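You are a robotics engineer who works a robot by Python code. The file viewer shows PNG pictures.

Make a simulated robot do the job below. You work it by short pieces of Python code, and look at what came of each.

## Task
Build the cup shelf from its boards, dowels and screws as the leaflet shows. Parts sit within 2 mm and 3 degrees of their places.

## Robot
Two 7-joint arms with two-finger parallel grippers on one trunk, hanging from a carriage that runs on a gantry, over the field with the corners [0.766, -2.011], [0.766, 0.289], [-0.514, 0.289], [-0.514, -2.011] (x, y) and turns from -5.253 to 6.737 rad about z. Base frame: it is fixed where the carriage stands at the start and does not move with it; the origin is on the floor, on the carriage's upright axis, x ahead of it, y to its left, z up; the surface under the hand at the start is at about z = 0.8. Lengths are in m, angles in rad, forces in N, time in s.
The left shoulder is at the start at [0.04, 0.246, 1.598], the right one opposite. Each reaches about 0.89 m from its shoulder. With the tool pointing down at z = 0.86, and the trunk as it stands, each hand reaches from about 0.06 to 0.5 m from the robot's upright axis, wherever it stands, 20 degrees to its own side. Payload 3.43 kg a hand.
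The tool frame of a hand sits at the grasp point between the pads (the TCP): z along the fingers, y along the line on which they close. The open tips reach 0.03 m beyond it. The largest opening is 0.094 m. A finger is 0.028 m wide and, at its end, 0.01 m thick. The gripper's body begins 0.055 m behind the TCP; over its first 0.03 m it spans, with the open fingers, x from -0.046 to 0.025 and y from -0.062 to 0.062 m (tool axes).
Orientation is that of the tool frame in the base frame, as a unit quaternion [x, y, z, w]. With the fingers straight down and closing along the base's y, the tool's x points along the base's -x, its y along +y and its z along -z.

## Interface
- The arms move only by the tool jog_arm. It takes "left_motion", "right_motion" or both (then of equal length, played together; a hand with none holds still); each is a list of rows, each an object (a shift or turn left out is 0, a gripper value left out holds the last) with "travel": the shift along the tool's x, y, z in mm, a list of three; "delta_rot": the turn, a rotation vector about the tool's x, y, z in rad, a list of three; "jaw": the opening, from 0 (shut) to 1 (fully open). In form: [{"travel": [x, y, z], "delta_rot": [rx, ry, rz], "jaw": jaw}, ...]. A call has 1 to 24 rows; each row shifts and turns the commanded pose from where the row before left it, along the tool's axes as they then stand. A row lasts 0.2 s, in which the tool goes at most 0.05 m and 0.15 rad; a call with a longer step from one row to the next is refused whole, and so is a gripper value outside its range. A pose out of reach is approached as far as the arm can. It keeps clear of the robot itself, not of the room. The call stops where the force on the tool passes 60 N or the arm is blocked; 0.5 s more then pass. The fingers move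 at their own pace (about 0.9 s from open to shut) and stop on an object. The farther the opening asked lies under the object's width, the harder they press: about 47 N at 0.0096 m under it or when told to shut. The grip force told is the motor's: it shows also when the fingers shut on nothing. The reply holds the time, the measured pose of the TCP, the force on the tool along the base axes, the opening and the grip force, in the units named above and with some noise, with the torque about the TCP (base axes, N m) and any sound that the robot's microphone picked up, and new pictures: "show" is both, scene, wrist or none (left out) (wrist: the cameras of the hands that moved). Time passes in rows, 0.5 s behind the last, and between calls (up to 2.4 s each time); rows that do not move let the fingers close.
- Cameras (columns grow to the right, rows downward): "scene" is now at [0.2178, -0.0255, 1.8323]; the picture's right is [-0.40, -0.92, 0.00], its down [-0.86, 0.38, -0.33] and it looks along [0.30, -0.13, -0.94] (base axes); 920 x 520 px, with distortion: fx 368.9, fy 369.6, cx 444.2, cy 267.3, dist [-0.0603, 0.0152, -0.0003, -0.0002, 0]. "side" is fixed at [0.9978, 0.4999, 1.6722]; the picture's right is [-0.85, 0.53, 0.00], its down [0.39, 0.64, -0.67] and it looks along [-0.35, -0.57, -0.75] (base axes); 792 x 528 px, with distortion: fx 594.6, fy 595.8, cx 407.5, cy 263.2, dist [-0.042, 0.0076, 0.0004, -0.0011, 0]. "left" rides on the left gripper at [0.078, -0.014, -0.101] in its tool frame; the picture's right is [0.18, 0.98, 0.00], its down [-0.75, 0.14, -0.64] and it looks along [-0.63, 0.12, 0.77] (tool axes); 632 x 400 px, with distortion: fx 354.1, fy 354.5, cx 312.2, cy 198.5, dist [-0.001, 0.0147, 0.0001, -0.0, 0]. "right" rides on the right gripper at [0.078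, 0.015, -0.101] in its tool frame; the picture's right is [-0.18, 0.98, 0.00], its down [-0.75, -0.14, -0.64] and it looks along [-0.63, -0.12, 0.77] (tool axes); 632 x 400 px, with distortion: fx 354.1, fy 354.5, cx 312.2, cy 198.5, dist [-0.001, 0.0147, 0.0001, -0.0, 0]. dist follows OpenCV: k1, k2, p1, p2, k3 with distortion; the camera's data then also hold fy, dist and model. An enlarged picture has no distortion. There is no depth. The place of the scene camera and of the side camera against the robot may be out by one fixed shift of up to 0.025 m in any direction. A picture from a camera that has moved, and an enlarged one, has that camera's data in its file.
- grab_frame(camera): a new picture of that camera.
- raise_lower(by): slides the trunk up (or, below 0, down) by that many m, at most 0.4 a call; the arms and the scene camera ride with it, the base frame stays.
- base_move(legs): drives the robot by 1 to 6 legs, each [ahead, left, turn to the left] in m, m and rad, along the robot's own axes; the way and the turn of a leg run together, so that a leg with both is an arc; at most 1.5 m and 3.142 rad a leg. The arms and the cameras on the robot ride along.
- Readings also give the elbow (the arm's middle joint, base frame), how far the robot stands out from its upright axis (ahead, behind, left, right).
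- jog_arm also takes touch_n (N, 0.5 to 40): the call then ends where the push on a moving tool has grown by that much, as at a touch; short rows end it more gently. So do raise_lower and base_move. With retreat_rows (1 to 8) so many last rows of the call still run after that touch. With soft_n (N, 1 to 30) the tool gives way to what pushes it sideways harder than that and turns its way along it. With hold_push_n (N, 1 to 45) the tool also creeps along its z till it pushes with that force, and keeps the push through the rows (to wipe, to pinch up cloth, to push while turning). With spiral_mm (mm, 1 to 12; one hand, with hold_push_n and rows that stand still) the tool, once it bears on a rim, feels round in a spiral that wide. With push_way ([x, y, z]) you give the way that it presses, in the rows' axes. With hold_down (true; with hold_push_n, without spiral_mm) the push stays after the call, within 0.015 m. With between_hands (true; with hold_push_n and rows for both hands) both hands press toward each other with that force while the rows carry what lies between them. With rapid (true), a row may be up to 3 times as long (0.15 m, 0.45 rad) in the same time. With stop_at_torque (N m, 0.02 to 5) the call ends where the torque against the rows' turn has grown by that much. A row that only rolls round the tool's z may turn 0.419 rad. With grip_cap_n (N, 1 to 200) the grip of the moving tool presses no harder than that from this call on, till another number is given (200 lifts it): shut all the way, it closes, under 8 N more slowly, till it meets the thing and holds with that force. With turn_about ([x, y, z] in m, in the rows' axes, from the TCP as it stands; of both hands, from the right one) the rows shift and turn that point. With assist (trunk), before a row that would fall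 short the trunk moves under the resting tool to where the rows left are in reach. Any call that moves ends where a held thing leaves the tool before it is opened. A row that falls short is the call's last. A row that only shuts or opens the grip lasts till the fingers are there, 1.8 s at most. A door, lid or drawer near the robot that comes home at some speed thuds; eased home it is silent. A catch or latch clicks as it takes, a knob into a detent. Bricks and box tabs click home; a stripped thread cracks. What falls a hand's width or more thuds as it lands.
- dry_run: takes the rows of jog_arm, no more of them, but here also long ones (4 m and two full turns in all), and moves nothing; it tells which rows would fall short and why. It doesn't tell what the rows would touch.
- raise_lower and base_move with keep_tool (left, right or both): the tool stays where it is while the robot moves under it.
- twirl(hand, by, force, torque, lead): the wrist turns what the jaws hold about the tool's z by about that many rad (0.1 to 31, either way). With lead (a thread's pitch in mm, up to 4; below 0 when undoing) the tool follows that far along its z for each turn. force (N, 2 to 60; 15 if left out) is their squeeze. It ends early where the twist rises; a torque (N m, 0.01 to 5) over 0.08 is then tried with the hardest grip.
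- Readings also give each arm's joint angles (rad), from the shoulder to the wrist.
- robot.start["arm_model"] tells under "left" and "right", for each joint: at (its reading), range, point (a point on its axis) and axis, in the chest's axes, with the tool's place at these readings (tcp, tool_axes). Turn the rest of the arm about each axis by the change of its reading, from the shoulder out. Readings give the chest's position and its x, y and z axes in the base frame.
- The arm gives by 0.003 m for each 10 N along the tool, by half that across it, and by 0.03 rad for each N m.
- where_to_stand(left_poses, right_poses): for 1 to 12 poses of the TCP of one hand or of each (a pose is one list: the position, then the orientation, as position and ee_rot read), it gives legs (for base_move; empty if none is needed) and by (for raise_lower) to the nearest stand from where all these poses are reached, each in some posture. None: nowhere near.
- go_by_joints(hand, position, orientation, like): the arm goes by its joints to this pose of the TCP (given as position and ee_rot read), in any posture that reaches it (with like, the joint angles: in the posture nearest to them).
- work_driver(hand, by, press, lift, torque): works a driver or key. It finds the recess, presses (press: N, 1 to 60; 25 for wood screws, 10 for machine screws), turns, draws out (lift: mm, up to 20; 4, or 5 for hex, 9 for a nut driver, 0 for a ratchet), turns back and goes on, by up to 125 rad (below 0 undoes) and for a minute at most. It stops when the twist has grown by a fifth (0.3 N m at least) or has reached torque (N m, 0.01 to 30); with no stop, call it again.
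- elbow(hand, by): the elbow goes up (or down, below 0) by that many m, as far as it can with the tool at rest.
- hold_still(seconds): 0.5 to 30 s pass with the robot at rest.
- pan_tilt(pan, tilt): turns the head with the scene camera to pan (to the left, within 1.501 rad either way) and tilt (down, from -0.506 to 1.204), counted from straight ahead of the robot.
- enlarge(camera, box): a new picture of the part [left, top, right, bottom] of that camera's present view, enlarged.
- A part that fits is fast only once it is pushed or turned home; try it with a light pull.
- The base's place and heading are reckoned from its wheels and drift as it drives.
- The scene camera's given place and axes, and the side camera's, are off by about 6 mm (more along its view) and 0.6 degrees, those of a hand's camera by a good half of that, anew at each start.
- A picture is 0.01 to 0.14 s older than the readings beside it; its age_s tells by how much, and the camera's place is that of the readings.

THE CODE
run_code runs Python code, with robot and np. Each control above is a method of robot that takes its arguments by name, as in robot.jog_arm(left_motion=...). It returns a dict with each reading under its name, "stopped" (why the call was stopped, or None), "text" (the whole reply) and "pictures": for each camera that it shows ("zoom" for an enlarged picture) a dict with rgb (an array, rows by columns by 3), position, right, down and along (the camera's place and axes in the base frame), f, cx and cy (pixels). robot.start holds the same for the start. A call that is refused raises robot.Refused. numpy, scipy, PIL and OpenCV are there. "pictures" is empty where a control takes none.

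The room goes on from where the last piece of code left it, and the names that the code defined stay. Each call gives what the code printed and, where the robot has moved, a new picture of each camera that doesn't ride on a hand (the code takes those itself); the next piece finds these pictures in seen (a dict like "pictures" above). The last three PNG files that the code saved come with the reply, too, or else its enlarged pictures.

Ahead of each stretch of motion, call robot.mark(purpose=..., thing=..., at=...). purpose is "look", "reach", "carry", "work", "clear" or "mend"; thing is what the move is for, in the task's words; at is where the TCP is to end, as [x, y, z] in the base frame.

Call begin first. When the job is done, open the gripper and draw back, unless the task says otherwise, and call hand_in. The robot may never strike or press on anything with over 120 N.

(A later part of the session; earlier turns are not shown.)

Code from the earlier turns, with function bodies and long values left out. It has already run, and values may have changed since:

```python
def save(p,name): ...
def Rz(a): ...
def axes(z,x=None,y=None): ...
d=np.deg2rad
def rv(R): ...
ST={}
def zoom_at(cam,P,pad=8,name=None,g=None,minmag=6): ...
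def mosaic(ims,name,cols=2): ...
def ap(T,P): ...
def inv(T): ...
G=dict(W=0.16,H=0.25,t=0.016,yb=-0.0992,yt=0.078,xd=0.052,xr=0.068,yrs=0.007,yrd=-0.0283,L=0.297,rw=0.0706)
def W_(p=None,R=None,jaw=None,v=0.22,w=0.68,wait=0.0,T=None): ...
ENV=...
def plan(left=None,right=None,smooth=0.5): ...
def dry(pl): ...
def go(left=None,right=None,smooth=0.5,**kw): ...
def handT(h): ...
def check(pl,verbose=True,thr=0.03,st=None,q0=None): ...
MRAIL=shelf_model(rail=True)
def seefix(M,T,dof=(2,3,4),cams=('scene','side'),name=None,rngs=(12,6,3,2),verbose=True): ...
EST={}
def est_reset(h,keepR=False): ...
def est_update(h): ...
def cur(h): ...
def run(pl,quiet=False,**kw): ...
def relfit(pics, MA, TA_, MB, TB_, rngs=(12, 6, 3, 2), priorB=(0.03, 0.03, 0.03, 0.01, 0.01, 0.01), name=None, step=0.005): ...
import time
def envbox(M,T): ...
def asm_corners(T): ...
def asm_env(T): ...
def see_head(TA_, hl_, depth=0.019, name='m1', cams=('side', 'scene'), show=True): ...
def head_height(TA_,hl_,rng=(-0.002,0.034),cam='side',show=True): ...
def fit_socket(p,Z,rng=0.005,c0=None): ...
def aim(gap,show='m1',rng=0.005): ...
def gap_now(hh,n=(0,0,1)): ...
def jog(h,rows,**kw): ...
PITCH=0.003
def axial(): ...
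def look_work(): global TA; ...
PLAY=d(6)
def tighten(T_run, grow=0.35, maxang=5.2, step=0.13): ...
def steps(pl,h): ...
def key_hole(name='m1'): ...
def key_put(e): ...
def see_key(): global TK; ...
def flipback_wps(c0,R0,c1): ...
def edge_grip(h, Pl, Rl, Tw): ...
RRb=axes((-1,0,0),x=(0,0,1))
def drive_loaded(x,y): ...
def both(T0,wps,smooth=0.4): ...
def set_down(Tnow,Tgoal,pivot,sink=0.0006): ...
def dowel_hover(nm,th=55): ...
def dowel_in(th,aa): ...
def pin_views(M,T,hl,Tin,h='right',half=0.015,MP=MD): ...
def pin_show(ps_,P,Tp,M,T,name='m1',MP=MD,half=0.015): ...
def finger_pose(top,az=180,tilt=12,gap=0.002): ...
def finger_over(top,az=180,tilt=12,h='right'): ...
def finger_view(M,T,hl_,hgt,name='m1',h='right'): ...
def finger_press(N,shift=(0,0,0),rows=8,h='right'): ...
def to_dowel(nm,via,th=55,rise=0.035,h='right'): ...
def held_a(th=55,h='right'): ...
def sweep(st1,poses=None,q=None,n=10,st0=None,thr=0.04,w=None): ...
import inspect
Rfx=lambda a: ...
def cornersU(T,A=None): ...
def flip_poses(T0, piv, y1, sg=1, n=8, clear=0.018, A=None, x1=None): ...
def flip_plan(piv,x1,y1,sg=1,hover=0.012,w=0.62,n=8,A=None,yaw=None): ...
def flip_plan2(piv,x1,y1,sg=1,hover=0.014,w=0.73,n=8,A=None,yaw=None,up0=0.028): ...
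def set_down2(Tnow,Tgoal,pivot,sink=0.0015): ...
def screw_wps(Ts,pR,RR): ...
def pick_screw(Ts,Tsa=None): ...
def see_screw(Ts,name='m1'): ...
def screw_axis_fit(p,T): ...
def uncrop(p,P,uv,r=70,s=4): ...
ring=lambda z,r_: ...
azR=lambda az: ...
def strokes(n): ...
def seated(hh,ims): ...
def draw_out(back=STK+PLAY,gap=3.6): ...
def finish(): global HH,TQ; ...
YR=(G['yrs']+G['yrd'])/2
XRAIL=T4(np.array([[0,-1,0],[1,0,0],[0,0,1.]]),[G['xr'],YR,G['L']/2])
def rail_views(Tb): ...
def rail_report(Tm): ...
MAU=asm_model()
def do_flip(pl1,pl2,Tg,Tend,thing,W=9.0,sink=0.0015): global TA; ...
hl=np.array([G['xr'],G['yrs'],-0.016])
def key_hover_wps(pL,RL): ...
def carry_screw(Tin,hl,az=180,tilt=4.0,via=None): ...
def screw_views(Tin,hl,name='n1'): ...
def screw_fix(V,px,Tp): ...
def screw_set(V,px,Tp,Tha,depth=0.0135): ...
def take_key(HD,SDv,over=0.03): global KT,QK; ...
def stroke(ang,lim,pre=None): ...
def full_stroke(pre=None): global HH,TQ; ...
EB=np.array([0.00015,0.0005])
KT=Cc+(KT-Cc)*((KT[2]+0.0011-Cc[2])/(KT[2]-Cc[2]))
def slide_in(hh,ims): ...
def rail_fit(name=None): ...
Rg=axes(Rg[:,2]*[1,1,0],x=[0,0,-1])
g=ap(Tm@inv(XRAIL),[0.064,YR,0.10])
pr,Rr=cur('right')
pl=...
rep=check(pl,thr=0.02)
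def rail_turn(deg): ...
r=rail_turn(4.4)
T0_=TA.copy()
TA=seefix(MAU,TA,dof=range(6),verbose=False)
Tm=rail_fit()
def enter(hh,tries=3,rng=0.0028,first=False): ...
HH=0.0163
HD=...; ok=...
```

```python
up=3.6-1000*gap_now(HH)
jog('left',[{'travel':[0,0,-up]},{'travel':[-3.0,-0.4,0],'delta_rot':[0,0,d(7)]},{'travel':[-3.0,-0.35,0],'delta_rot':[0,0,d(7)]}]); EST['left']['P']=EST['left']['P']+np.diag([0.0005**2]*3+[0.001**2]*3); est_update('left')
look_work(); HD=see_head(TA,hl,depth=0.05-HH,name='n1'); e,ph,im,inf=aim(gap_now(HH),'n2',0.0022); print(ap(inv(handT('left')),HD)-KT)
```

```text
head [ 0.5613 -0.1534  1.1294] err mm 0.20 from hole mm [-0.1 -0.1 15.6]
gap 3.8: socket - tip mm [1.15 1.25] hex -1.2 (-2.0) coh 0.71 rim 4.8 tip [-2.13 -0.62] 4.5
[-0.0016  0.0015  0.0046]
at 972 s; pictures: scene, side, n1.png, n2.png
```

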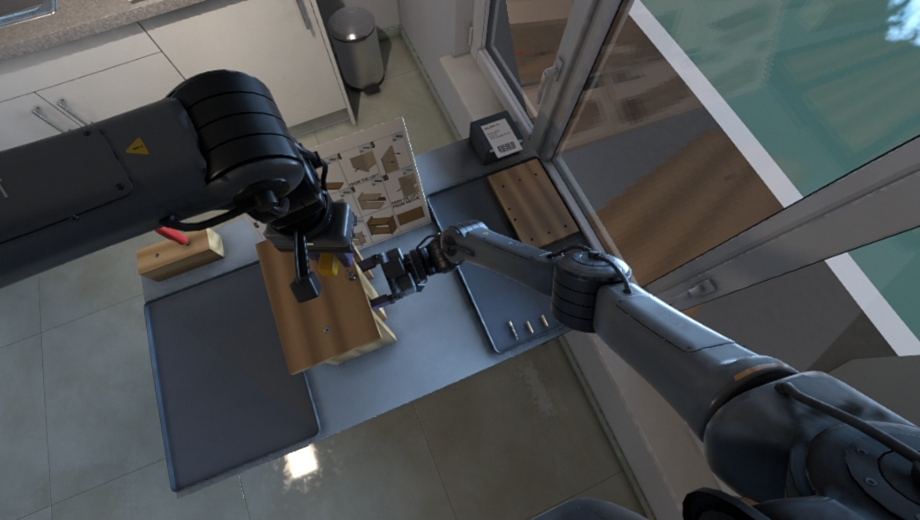

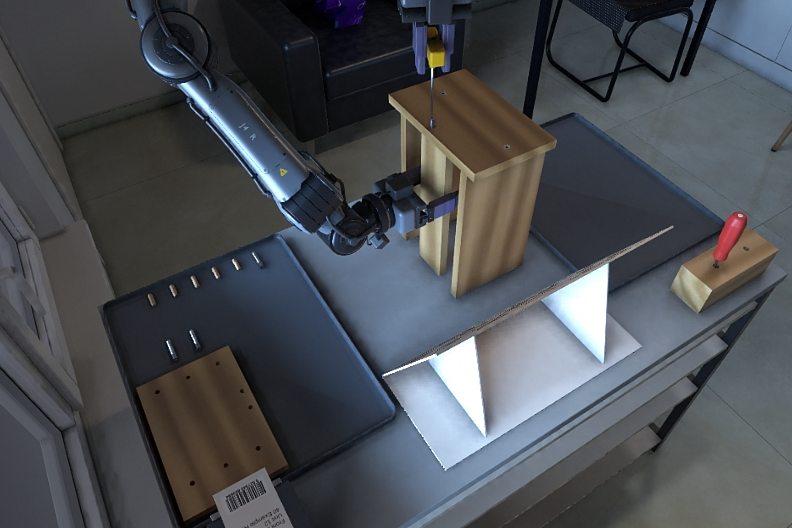

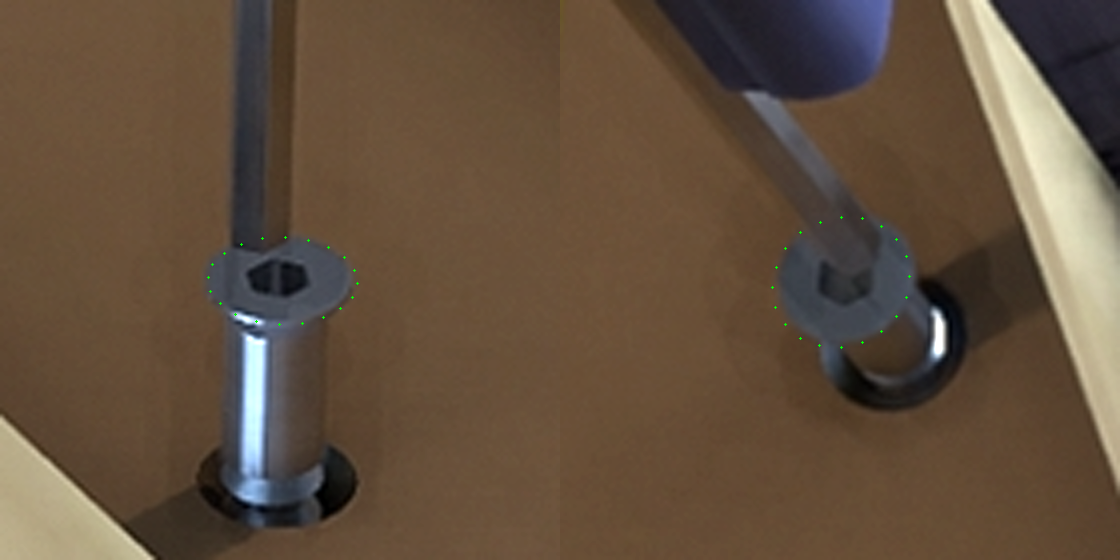

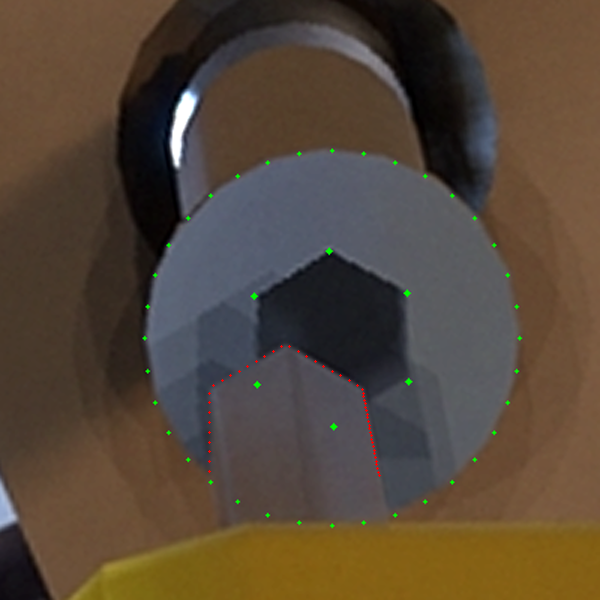

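```python
_s=inspect.getsource(fit_socket); _s2=_s.replace(".mean(1); c=C[sc.argmax(),:2]",".mean(1)-6*np.clip(1-S2.mean(2)/np.percentile(g.mean(2),50)/0.62,0,1).mean(1); c=C[sc.argmax(),:2]"); assert _s!=_s2
import linecache
def redefine(src,tag_):
    fn='<redef %s>'%tag_; linecache.cache[fn]=(len(src),None,src.splitlines(True),fn); exec(compile(src,fn,'exec'),globals())
redefine(_s2,'fit_socket'); e,ph,im,inf=aim(gap_now(HH),None,0.005)
KT[1]=-0.00055
ok=np.linalg.norm(e-[0.00115,0.00125])<0.0005 and enter(HH) and full_stroke()
if ok: HD=see_head(TA,hl,depth=0.05-HH,name='n1')
if ok and np.linalg.norm((HD-ap(TA,hl))[:2])<0.0013:
    ok=strokes(1); HD=see_head(TA,hl,depth=0.05-HH,name='n2')
```

```text
gap 3.8: socket - tip mm [1.15 1.25] hex -1.3 (-2.0) coh 0.72 rim 4.9 tip [-2.13 -0.62] 4.6
gap 3.8: socket - tip mm [1.15 1.4 ] hex -1.3 (-2.5) coh 0.71 rim 4.8 tip [-2.13 -0.59] 4.5
gap 0.0: socket - tip mm [-0.9  0.1] hex 0.0 (-2.5) coh 0.00 rim 4.1 tip [-2.17 -0.55] 0.0
   depth 2.6 F 3.1
head stands 13.6 mm (side 0.3)
== t 978 HH 13.8 F 17.3 T 0.73 w 0.0256 q7 -2.54 None right [3.1, -4.0, 3.3] [0.05, 0.04, -0.59]
head [ 0.5616 -0.1509  1.1292] err mm 0.70 from hole mm [-0.   2.1 15.4]
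at 978 s; pictures: scene, side, m1.png, n1.png
```

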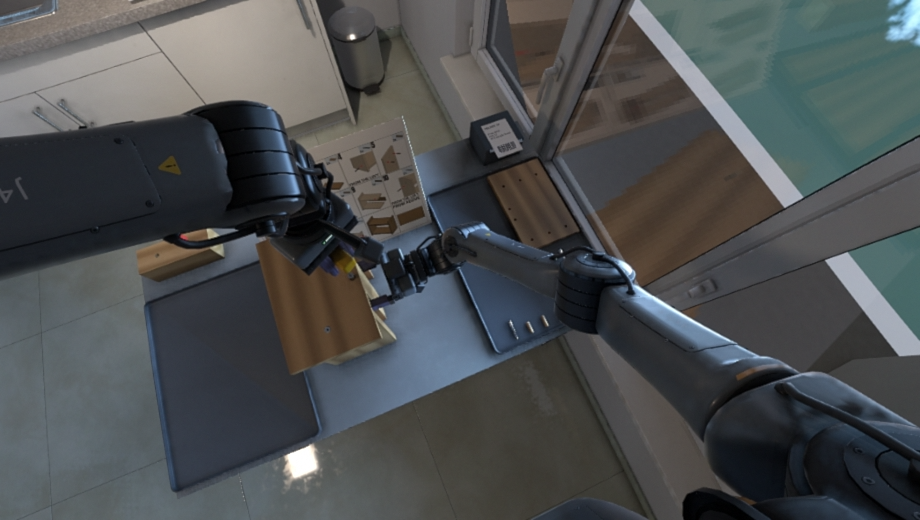

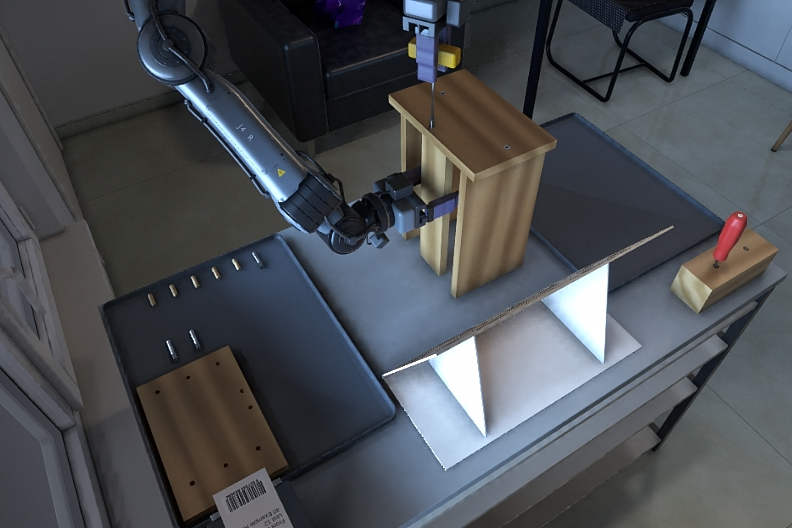

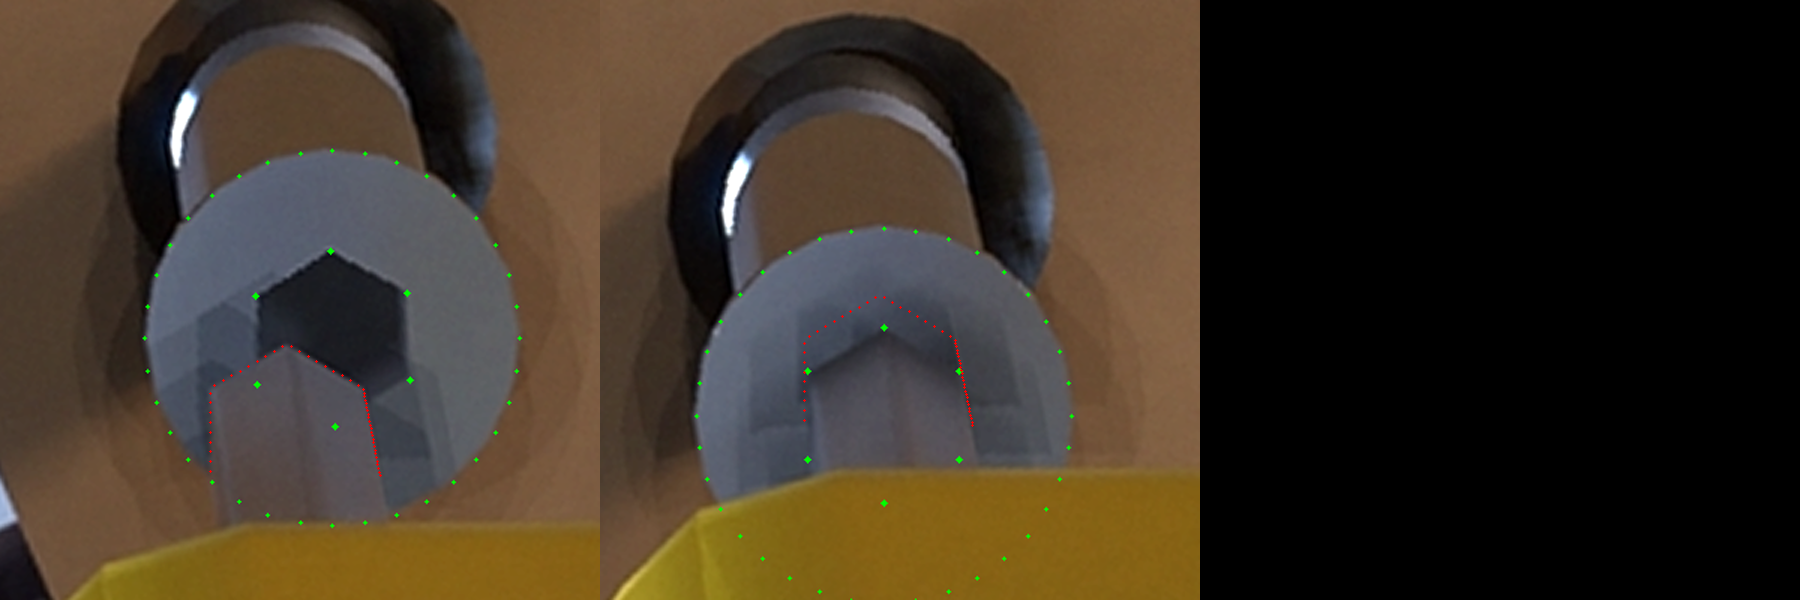

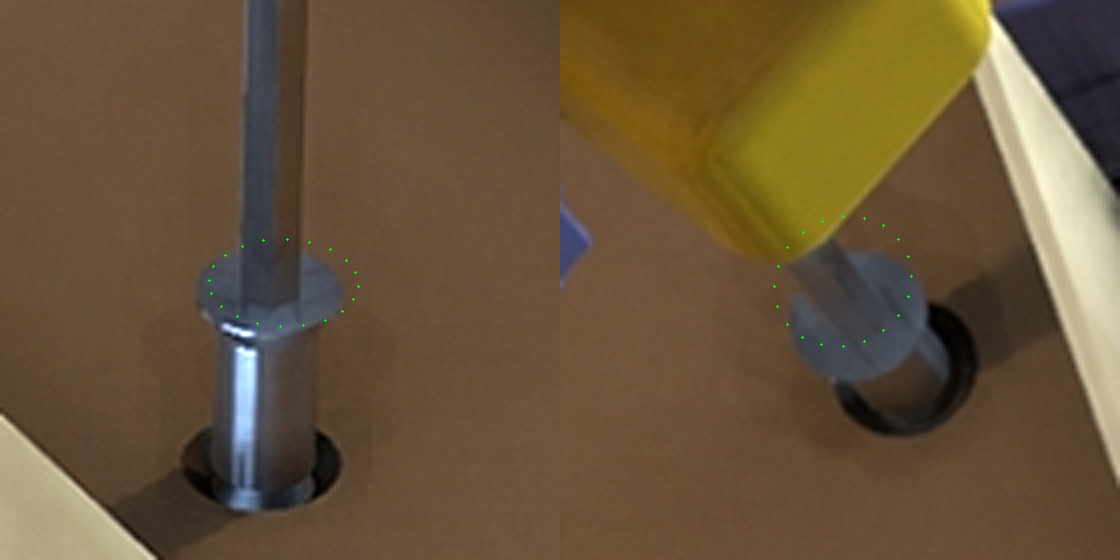

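```python
def strokes(n):
    for k in range(n):
        if HH<0.0035: return True
        draw_out(); look_work()
        if not (enter(HH) and full_stroke()): print('halt'); return False
    return True
t0=time.time(); ok=strokes(4); print(ok,HH,time.time()-t0); hm,im=head_height(TA,hl,rng=(HH-0.002,HH+0.003)); save(im,'n1.png')
```

```text
gap 3.9: socket - tip mm [-0.35  0.85] hex 0.2 (1.5) coh 0.63 rim 4.8 tip [-2.09 -0.63] 5.4
gap 0.0: socket - tip mm [-0.45 -1.65] hex -1.4 (-3.0) coh 0.59 rim 4.3 tip [-2.17 -0.55] 0.0
   depth 0.6 F 12.8
gap 0.0: socket - tip mm [-0.85  0.1 ] hex 0.0 (-2.0) coh 0.00 rim 4.2 tip [-2.17 -0.55] 0.0
   depth 2.6 F 4.0
head stands 11.2 mm (side 0.3)
== t 988 HH 11.2 F 17.3 T 0.80 w 0.0256 q7 -2.52 None right [3.0, -2.8, 4.6] [0.01, -0.31, -0.67]
gap 3.6: socket - tip mm [-0.55  0.15] hex -0.7 (-3.0) coh 0.57 rim 5.1 tip [-2.13 -0.63] 5.2
gap 0.0: socket - tip mm [-0.85  0.05] hex 17.9 (-5.0) coh 0.53 rim 4.3 tip [-2.17 -0.55] 0.0
   depth 3.1 F 5.7
head stands 8.7 mm (side 0.3)
== t 996 HH 8.7 F 17.8 T 0.24 w 0.0256 q7 -2.52 None right [2.7, -2.1, 3.5] [0.13, 0.21, -0.14]
gap 3.7: socket - tip mm [ 0.05 -0.35] hex -0.2 (1.5) coh 0.63 rim 4.9 tip [-2.17 -0.79] 5.0
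gap 0.0: socket - tip mm [-0.9  -0.05] hex 7.5 (-1.5) coh 0.77 rim 4.4 tip [-2.17 -0.59] 0.0
   depth 2.5 F 5.4
head stands 8.2 mm (side -0.3)
== t 1002 HH 6.2 F 0.9 T -0.56 w 0.0256 q7 2.17 stopped in row 4 (left hand): the torque grew by the amount asked; the commanded pose is now the measured one right [0.7, 1.1, 0.1] [0.0, 0.04, 0.49]
halt
False 0.006191829575072737 206.71578121185303
head stands 8.2 mm (side -0.3)
at 1002 s; pictures: scene, side, m1.png, n1.png
```

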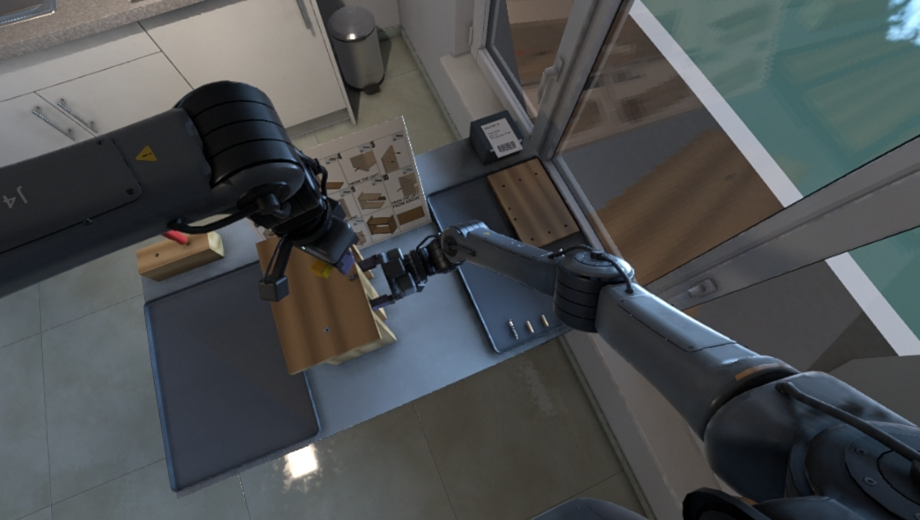

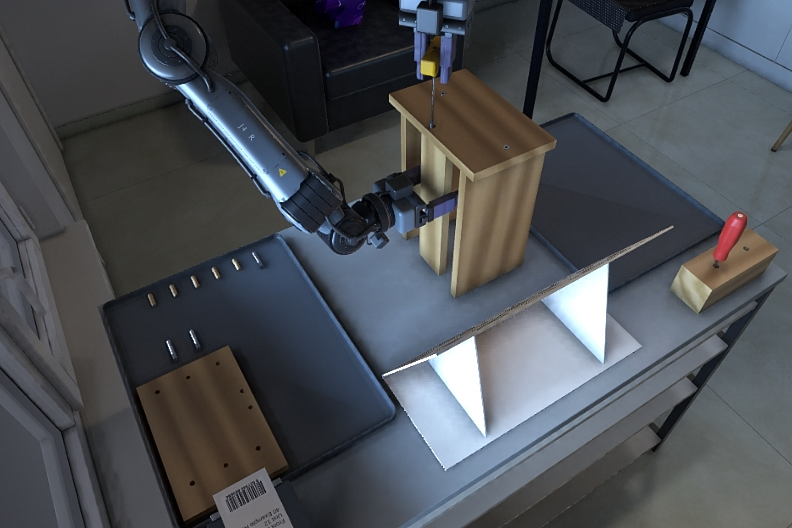

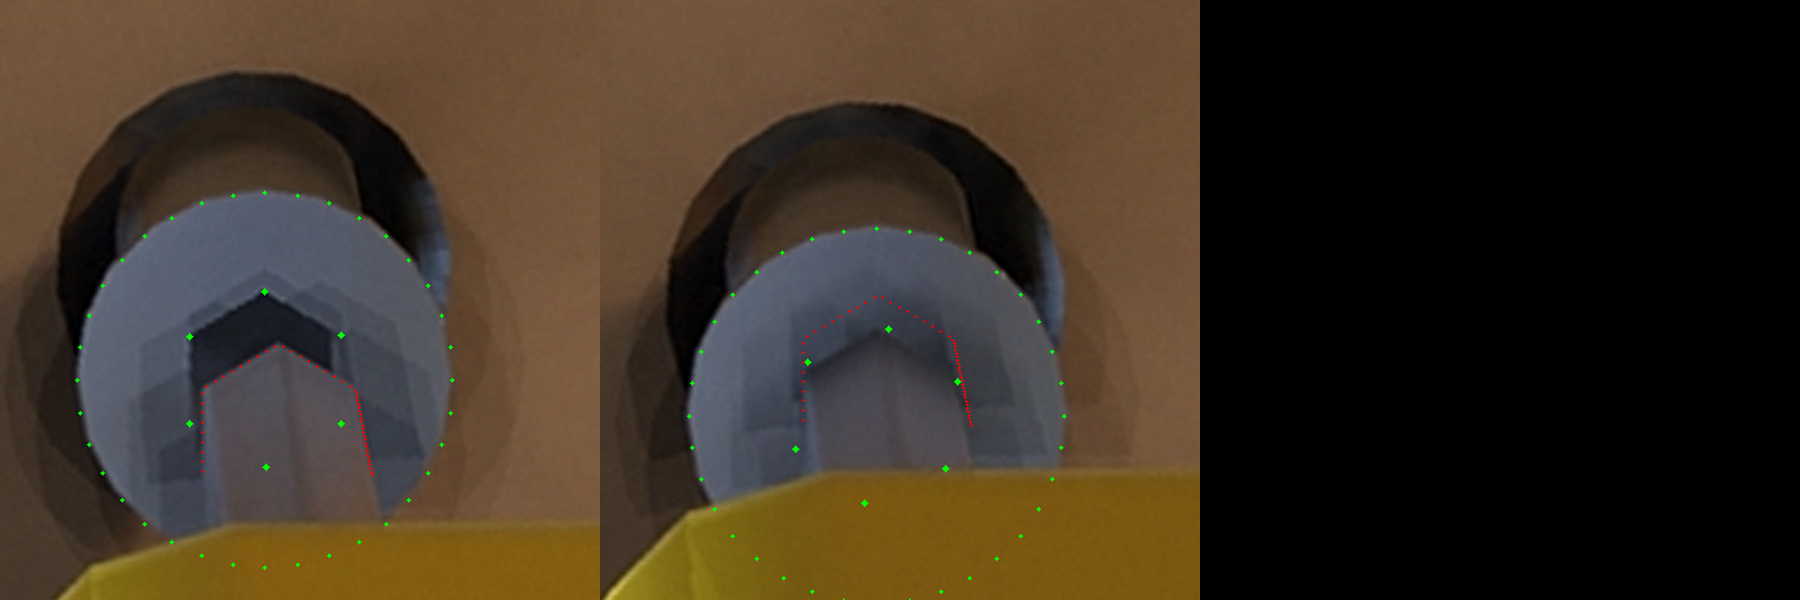

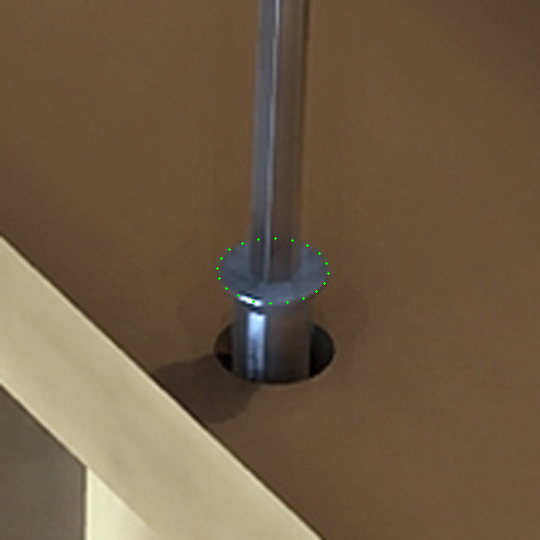

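```python
import inspect
HH=0.0083; TQ=0.9
look_work(); hm,im=head_height(TA,hl,rng=(0.004,0.012)); print(gap_now(hm), axial(), ST['left_wrist_force'],ST['left_wrist_torque'],ST['right_wrist_force'],ST['right_wrist_torque'])
save(im,'c1.png')
```

```text
head stands 8.2 mm (side -0.3)
-0.002892571505444226 (np.float64(0.9012527767959146), np.float64(-0.5607231959853477)) [0.8, 0.1, 0.9] [-0.11, -0.07, -0.56] [0.7, 1.1, 0.1] [0.0, 0.04, 0.49]
at 1002 s; pictures: c1.png
```

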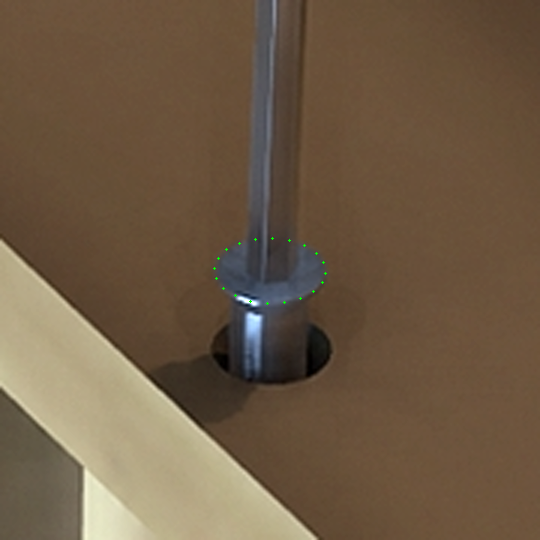

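```python
HH=0.0082
robot.mark(purpose='work',thing='rail screw with the hex key',at=[float(v) for v in cur('left')[0]])
ang=4.85
r,F,TQ=stroke(ang,2.05); HH-=PITCH*(ang-0.2)/2/np.pi; look_work(); hm,im=head_height(TA,hl,rng=(0.003,0.010))
print(HH,F,TQ,r['stopped'],ST['left_joint angles'],ST['left_grip_width'],ST['right_wrist_force'],ST['right_wrist_torque'])
save(im,'c2.png')
```

```text
head stands 6.2 mm (side 0.3)
0.0059797885438680615 15.781525538827413 0.9304440049663619 None [2.094, 0.091, -2.278, 1.773, -0.845, 0.393, -2.459] 0.0256 [0.0, -4.8, 3.5] [-0.01, -0.32, -0.73]
at 1006 s; pictures: scene, side, c2.png
```

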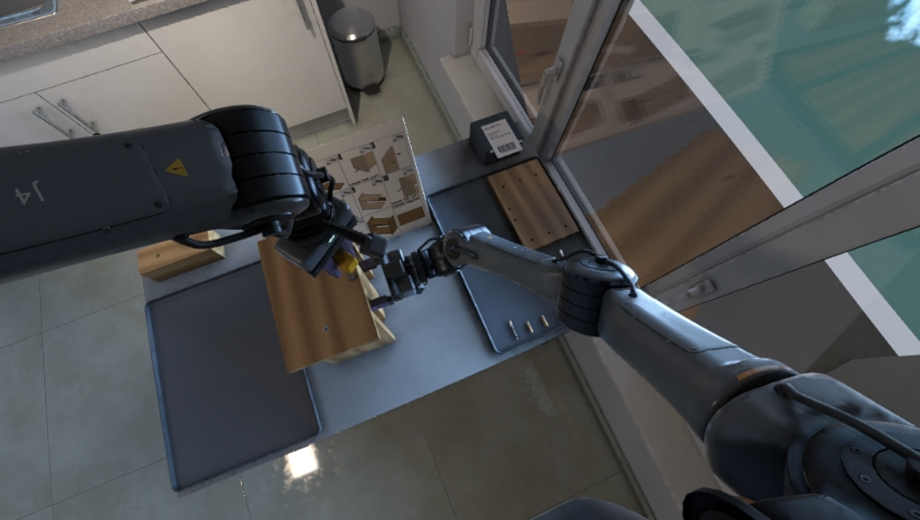

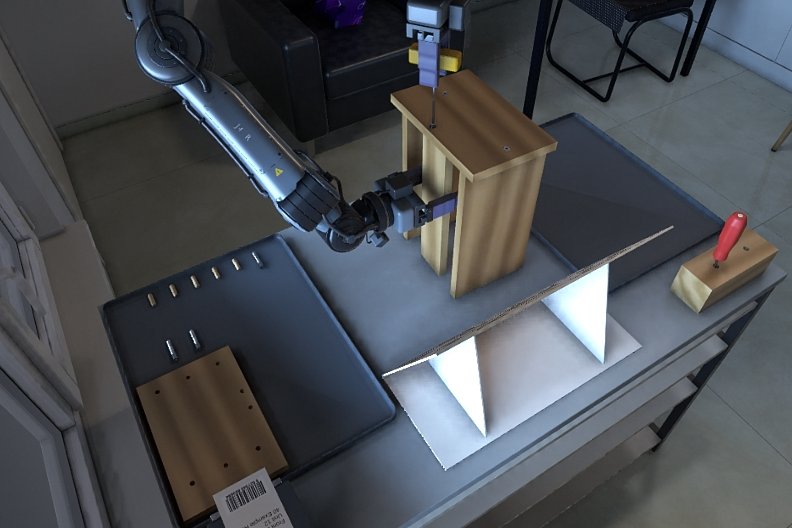

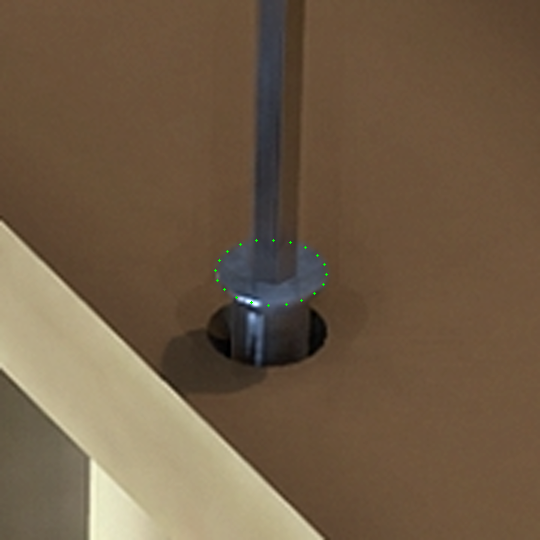

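```python
HH=0.0061
print(strokes(1),HH,TQ)
```

```text
gap 3.6: socket - tip mm [-0.75  0.4 ] hex 0.2 (-1.5) coh 0.50 rim 5.3 tip [-2.05 -0.91] 5.0
gap 0.0: socket - tip mm [-0.8  -0.05] hex 9.8 (0.0) coh 0.74 rim 4.6 tip [-2.17 -0.71] 0.0
   depth 2.0 F 3.9
head stands 3.8 mm (side 0.3)
== t 1015 HH 3.6 F 18.6 T 1.03 w 0.0256 q7 -2.52 None right [0.1, -5.0, 5.1] [0.03, -0.11, -0.82]
True 0.003644667602633599 1.0311905402659596
at 1015 s; pictures: scene, side, m1.png
```

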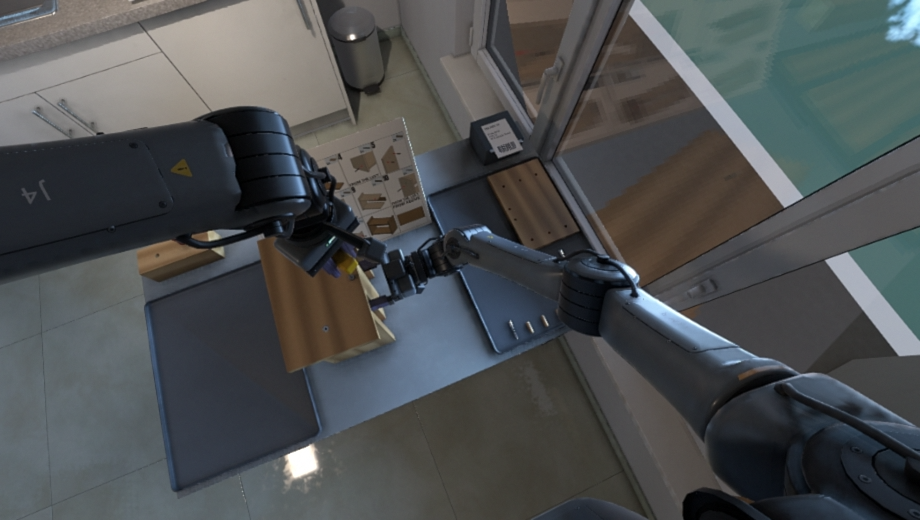

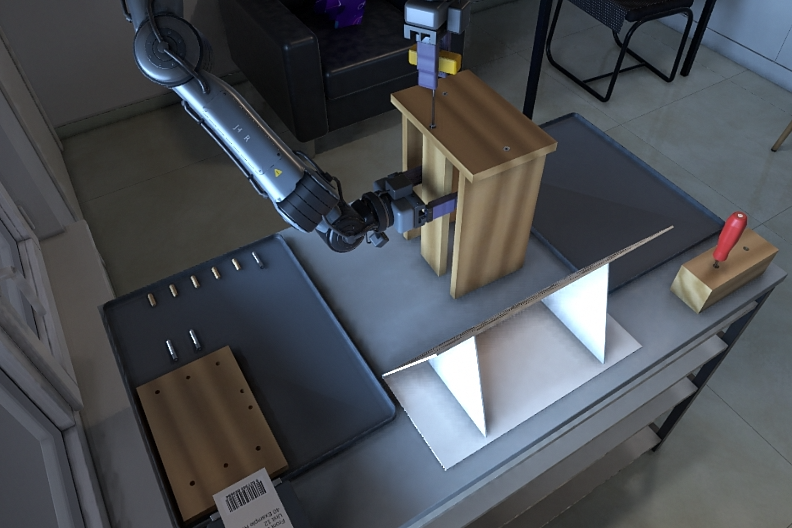

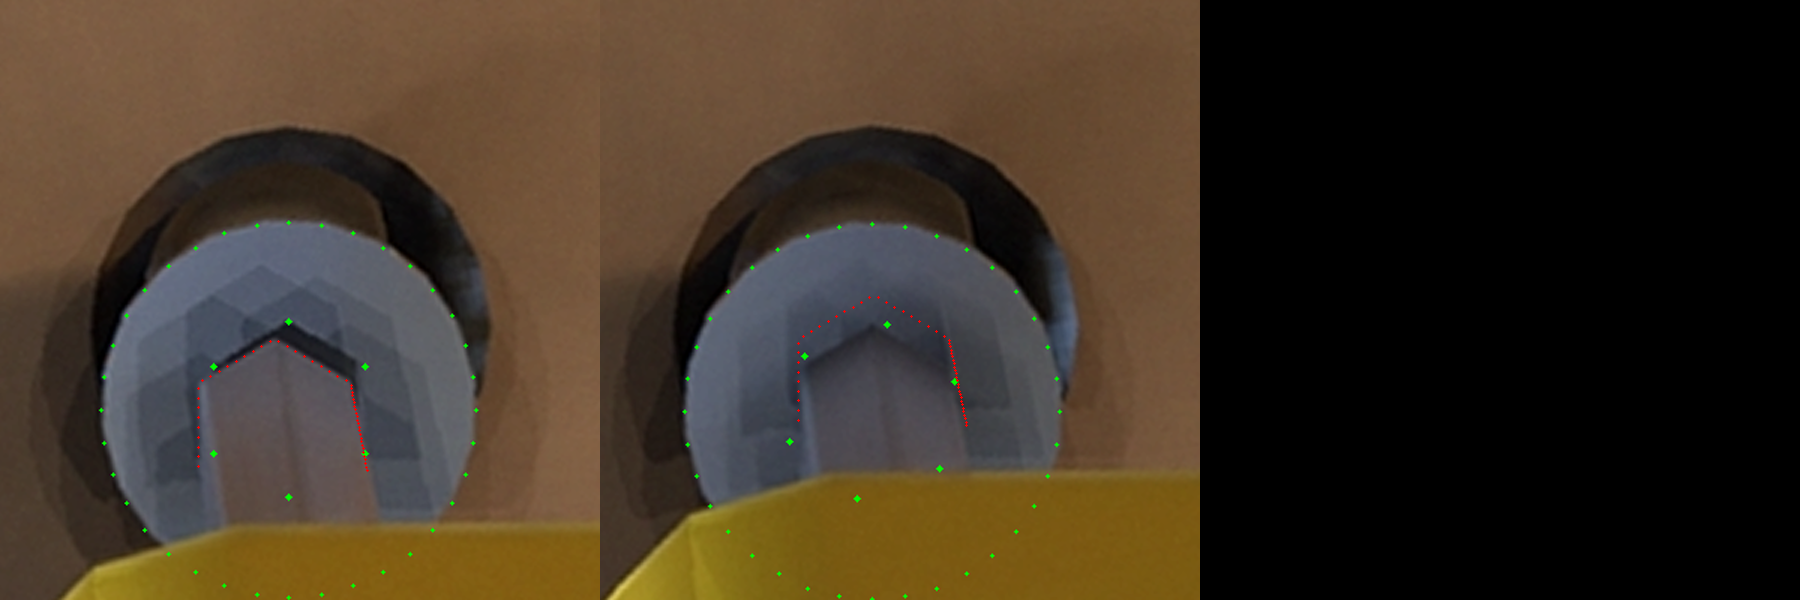

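```python
HH=0.0037
print(strokes(1),HH,TQ)
Tm=rail_fit('r1')
```

```text
gap 3.5: socket - tip mm [-0.5  0.3] hex -2.9 (-3.5) coh 0.60 rim 5.3 tip [-2.01 -0.79] 5.0
gap 0.0: socket - tip mm [-0.8  0.2] hex 19.6 (1.5) coh 0.66 rim 4.8 tip [-2.17 -0.83] 0.0
   depth 3.0 F 3.9
head stands 1.0 mm (side 0.3)
== t 1023 HH 1.2 F 16.5 T 1.10 w 0.0252 q7 -2.52 None right [2.6, -4.4, 5.0] [-0.02, -0.08, -0.99]
True 0.0010970816881947676 1.1002513644786522
   side 455:0.16 107:0.21 | scene 273:0.11 20:0.11 | side 159:0.16 39:0.33
rail off mm [[-0.42, 1.23, 0.3], [-0.98, 1.23, 0.37], [-0.06, 0.69, 0.34]]
at 1023 s; pictures: scene, side, m1.png, r1.png
```

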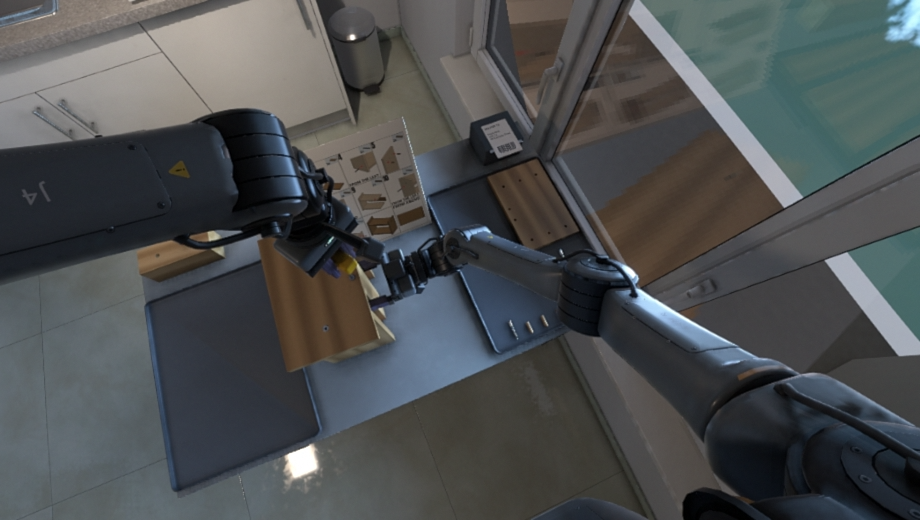

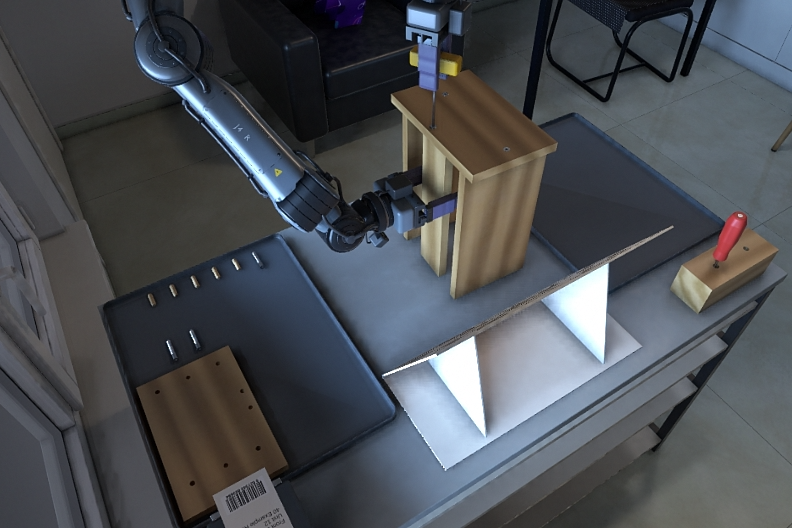

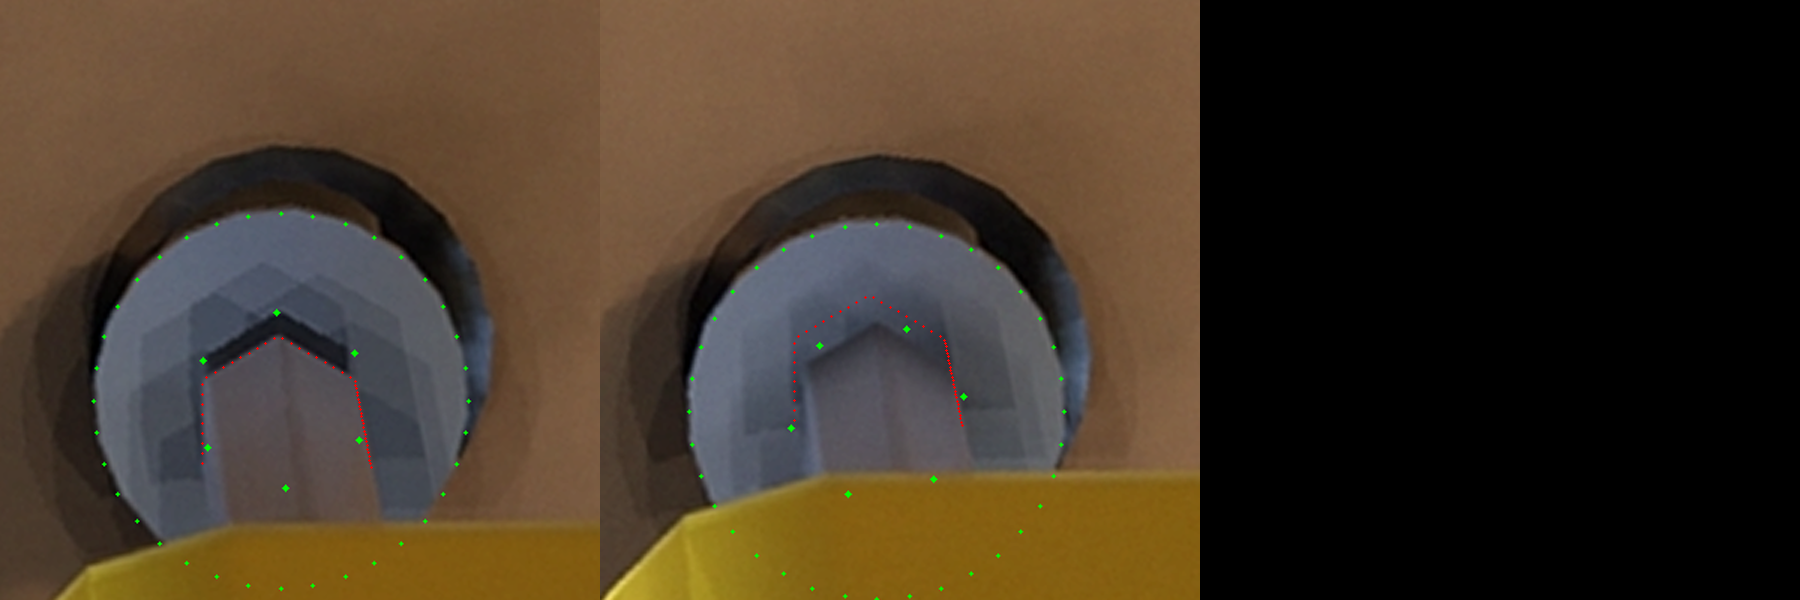

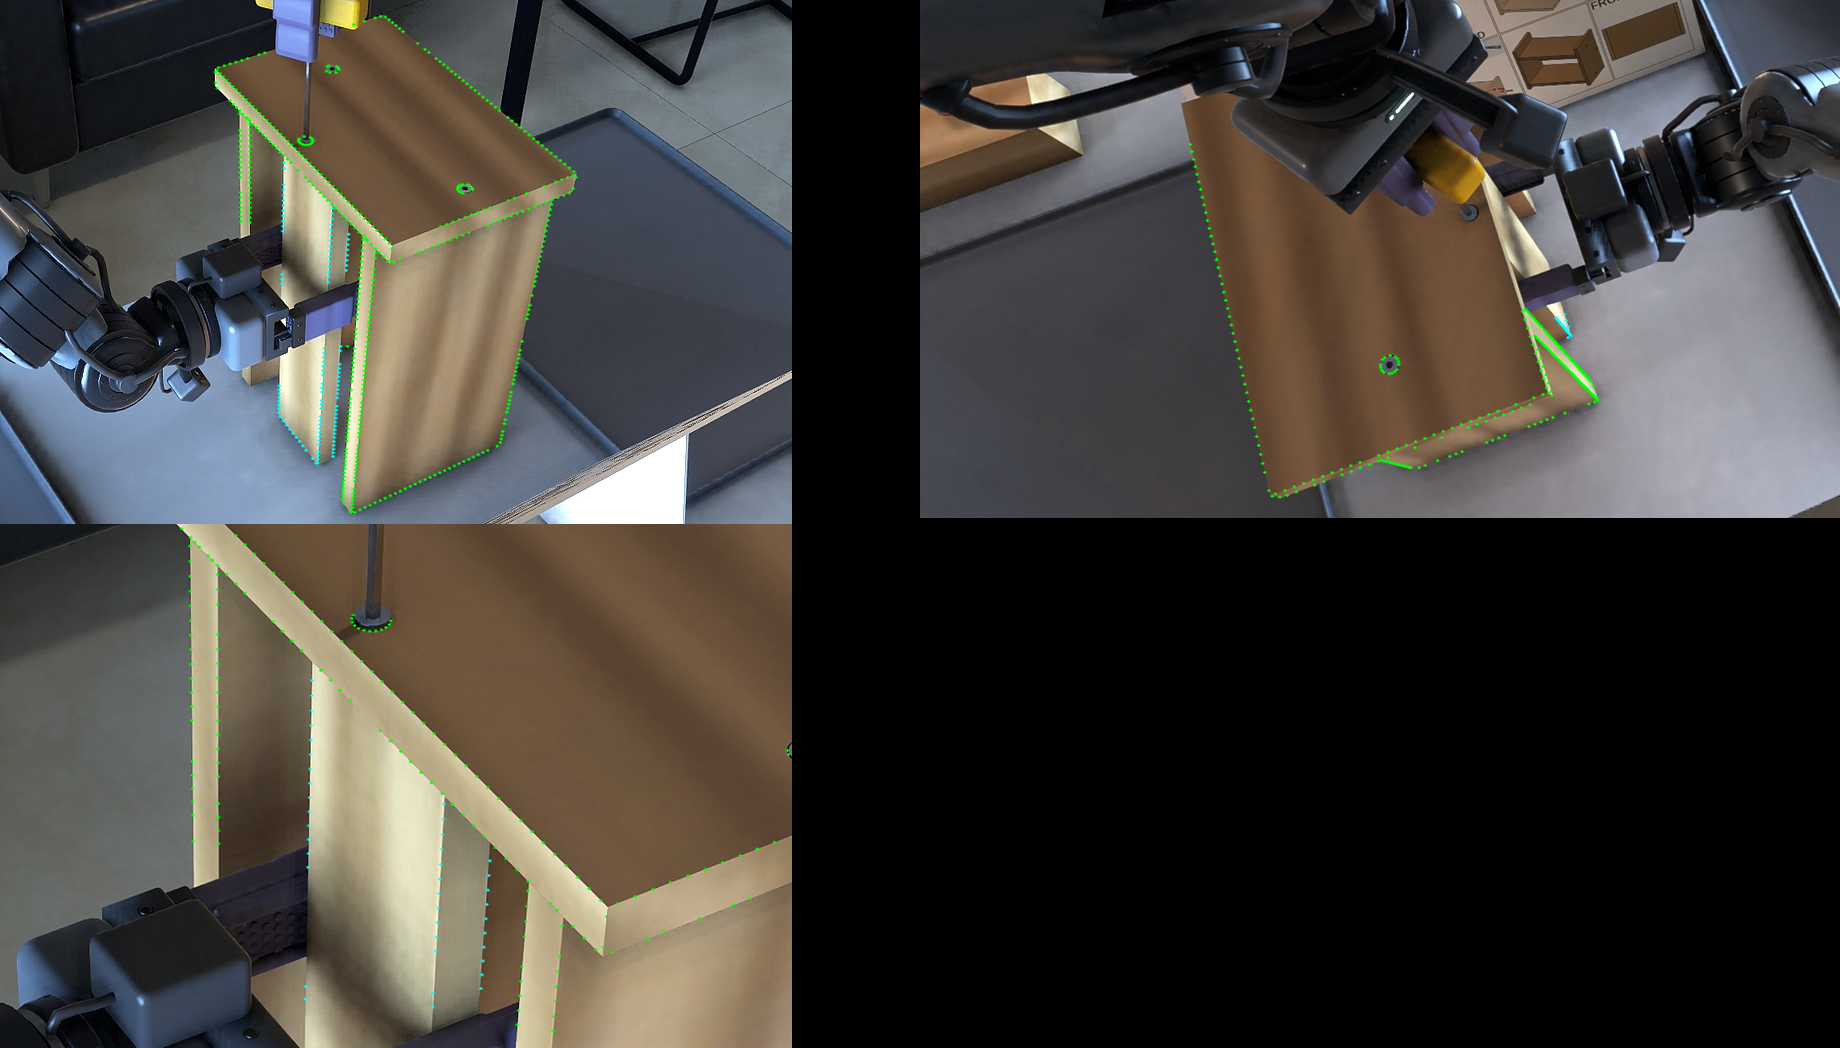

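```python
draw_out(); look_work()
if enter(HH):
    ok,done=tighten(TQ+0.05); HH-=PITCH*(done-PLAY)/2/np.pi; look_work(); hm,im=head_height(TA,hl,rng=(-0.002,0.003)); save(im,'n2.png'); print(ok,done,HH)
```

```text
gap 3.8: socket - tip mm [-0.  -1.3] hex -1.9 (-3.5) coh 0.68 rim 5.4 tip [-1.93 -0.67] 4.7
gap 0.0: socket - tip mm [-0.7   0.25] hex 19.4 (-6.5) coh 0.75 rim 4.9 tip [-2.17 -0.75] 0.0
   depth 1.8 F 9.1
   wound up F 15.9 T 1.10
   turned 3.06 F -0.2 T 0.04 w 0.0253 ['stopped in row 23 (left hand): the torque grew by the amount asked; the commanded pose is now the measured one']
head stands 0.0 mm (side 0.3)
True 3.0624714141119 -0.0003151407027058395
at 1034 s; pictures: scene, side, m1.png, n2.png
```

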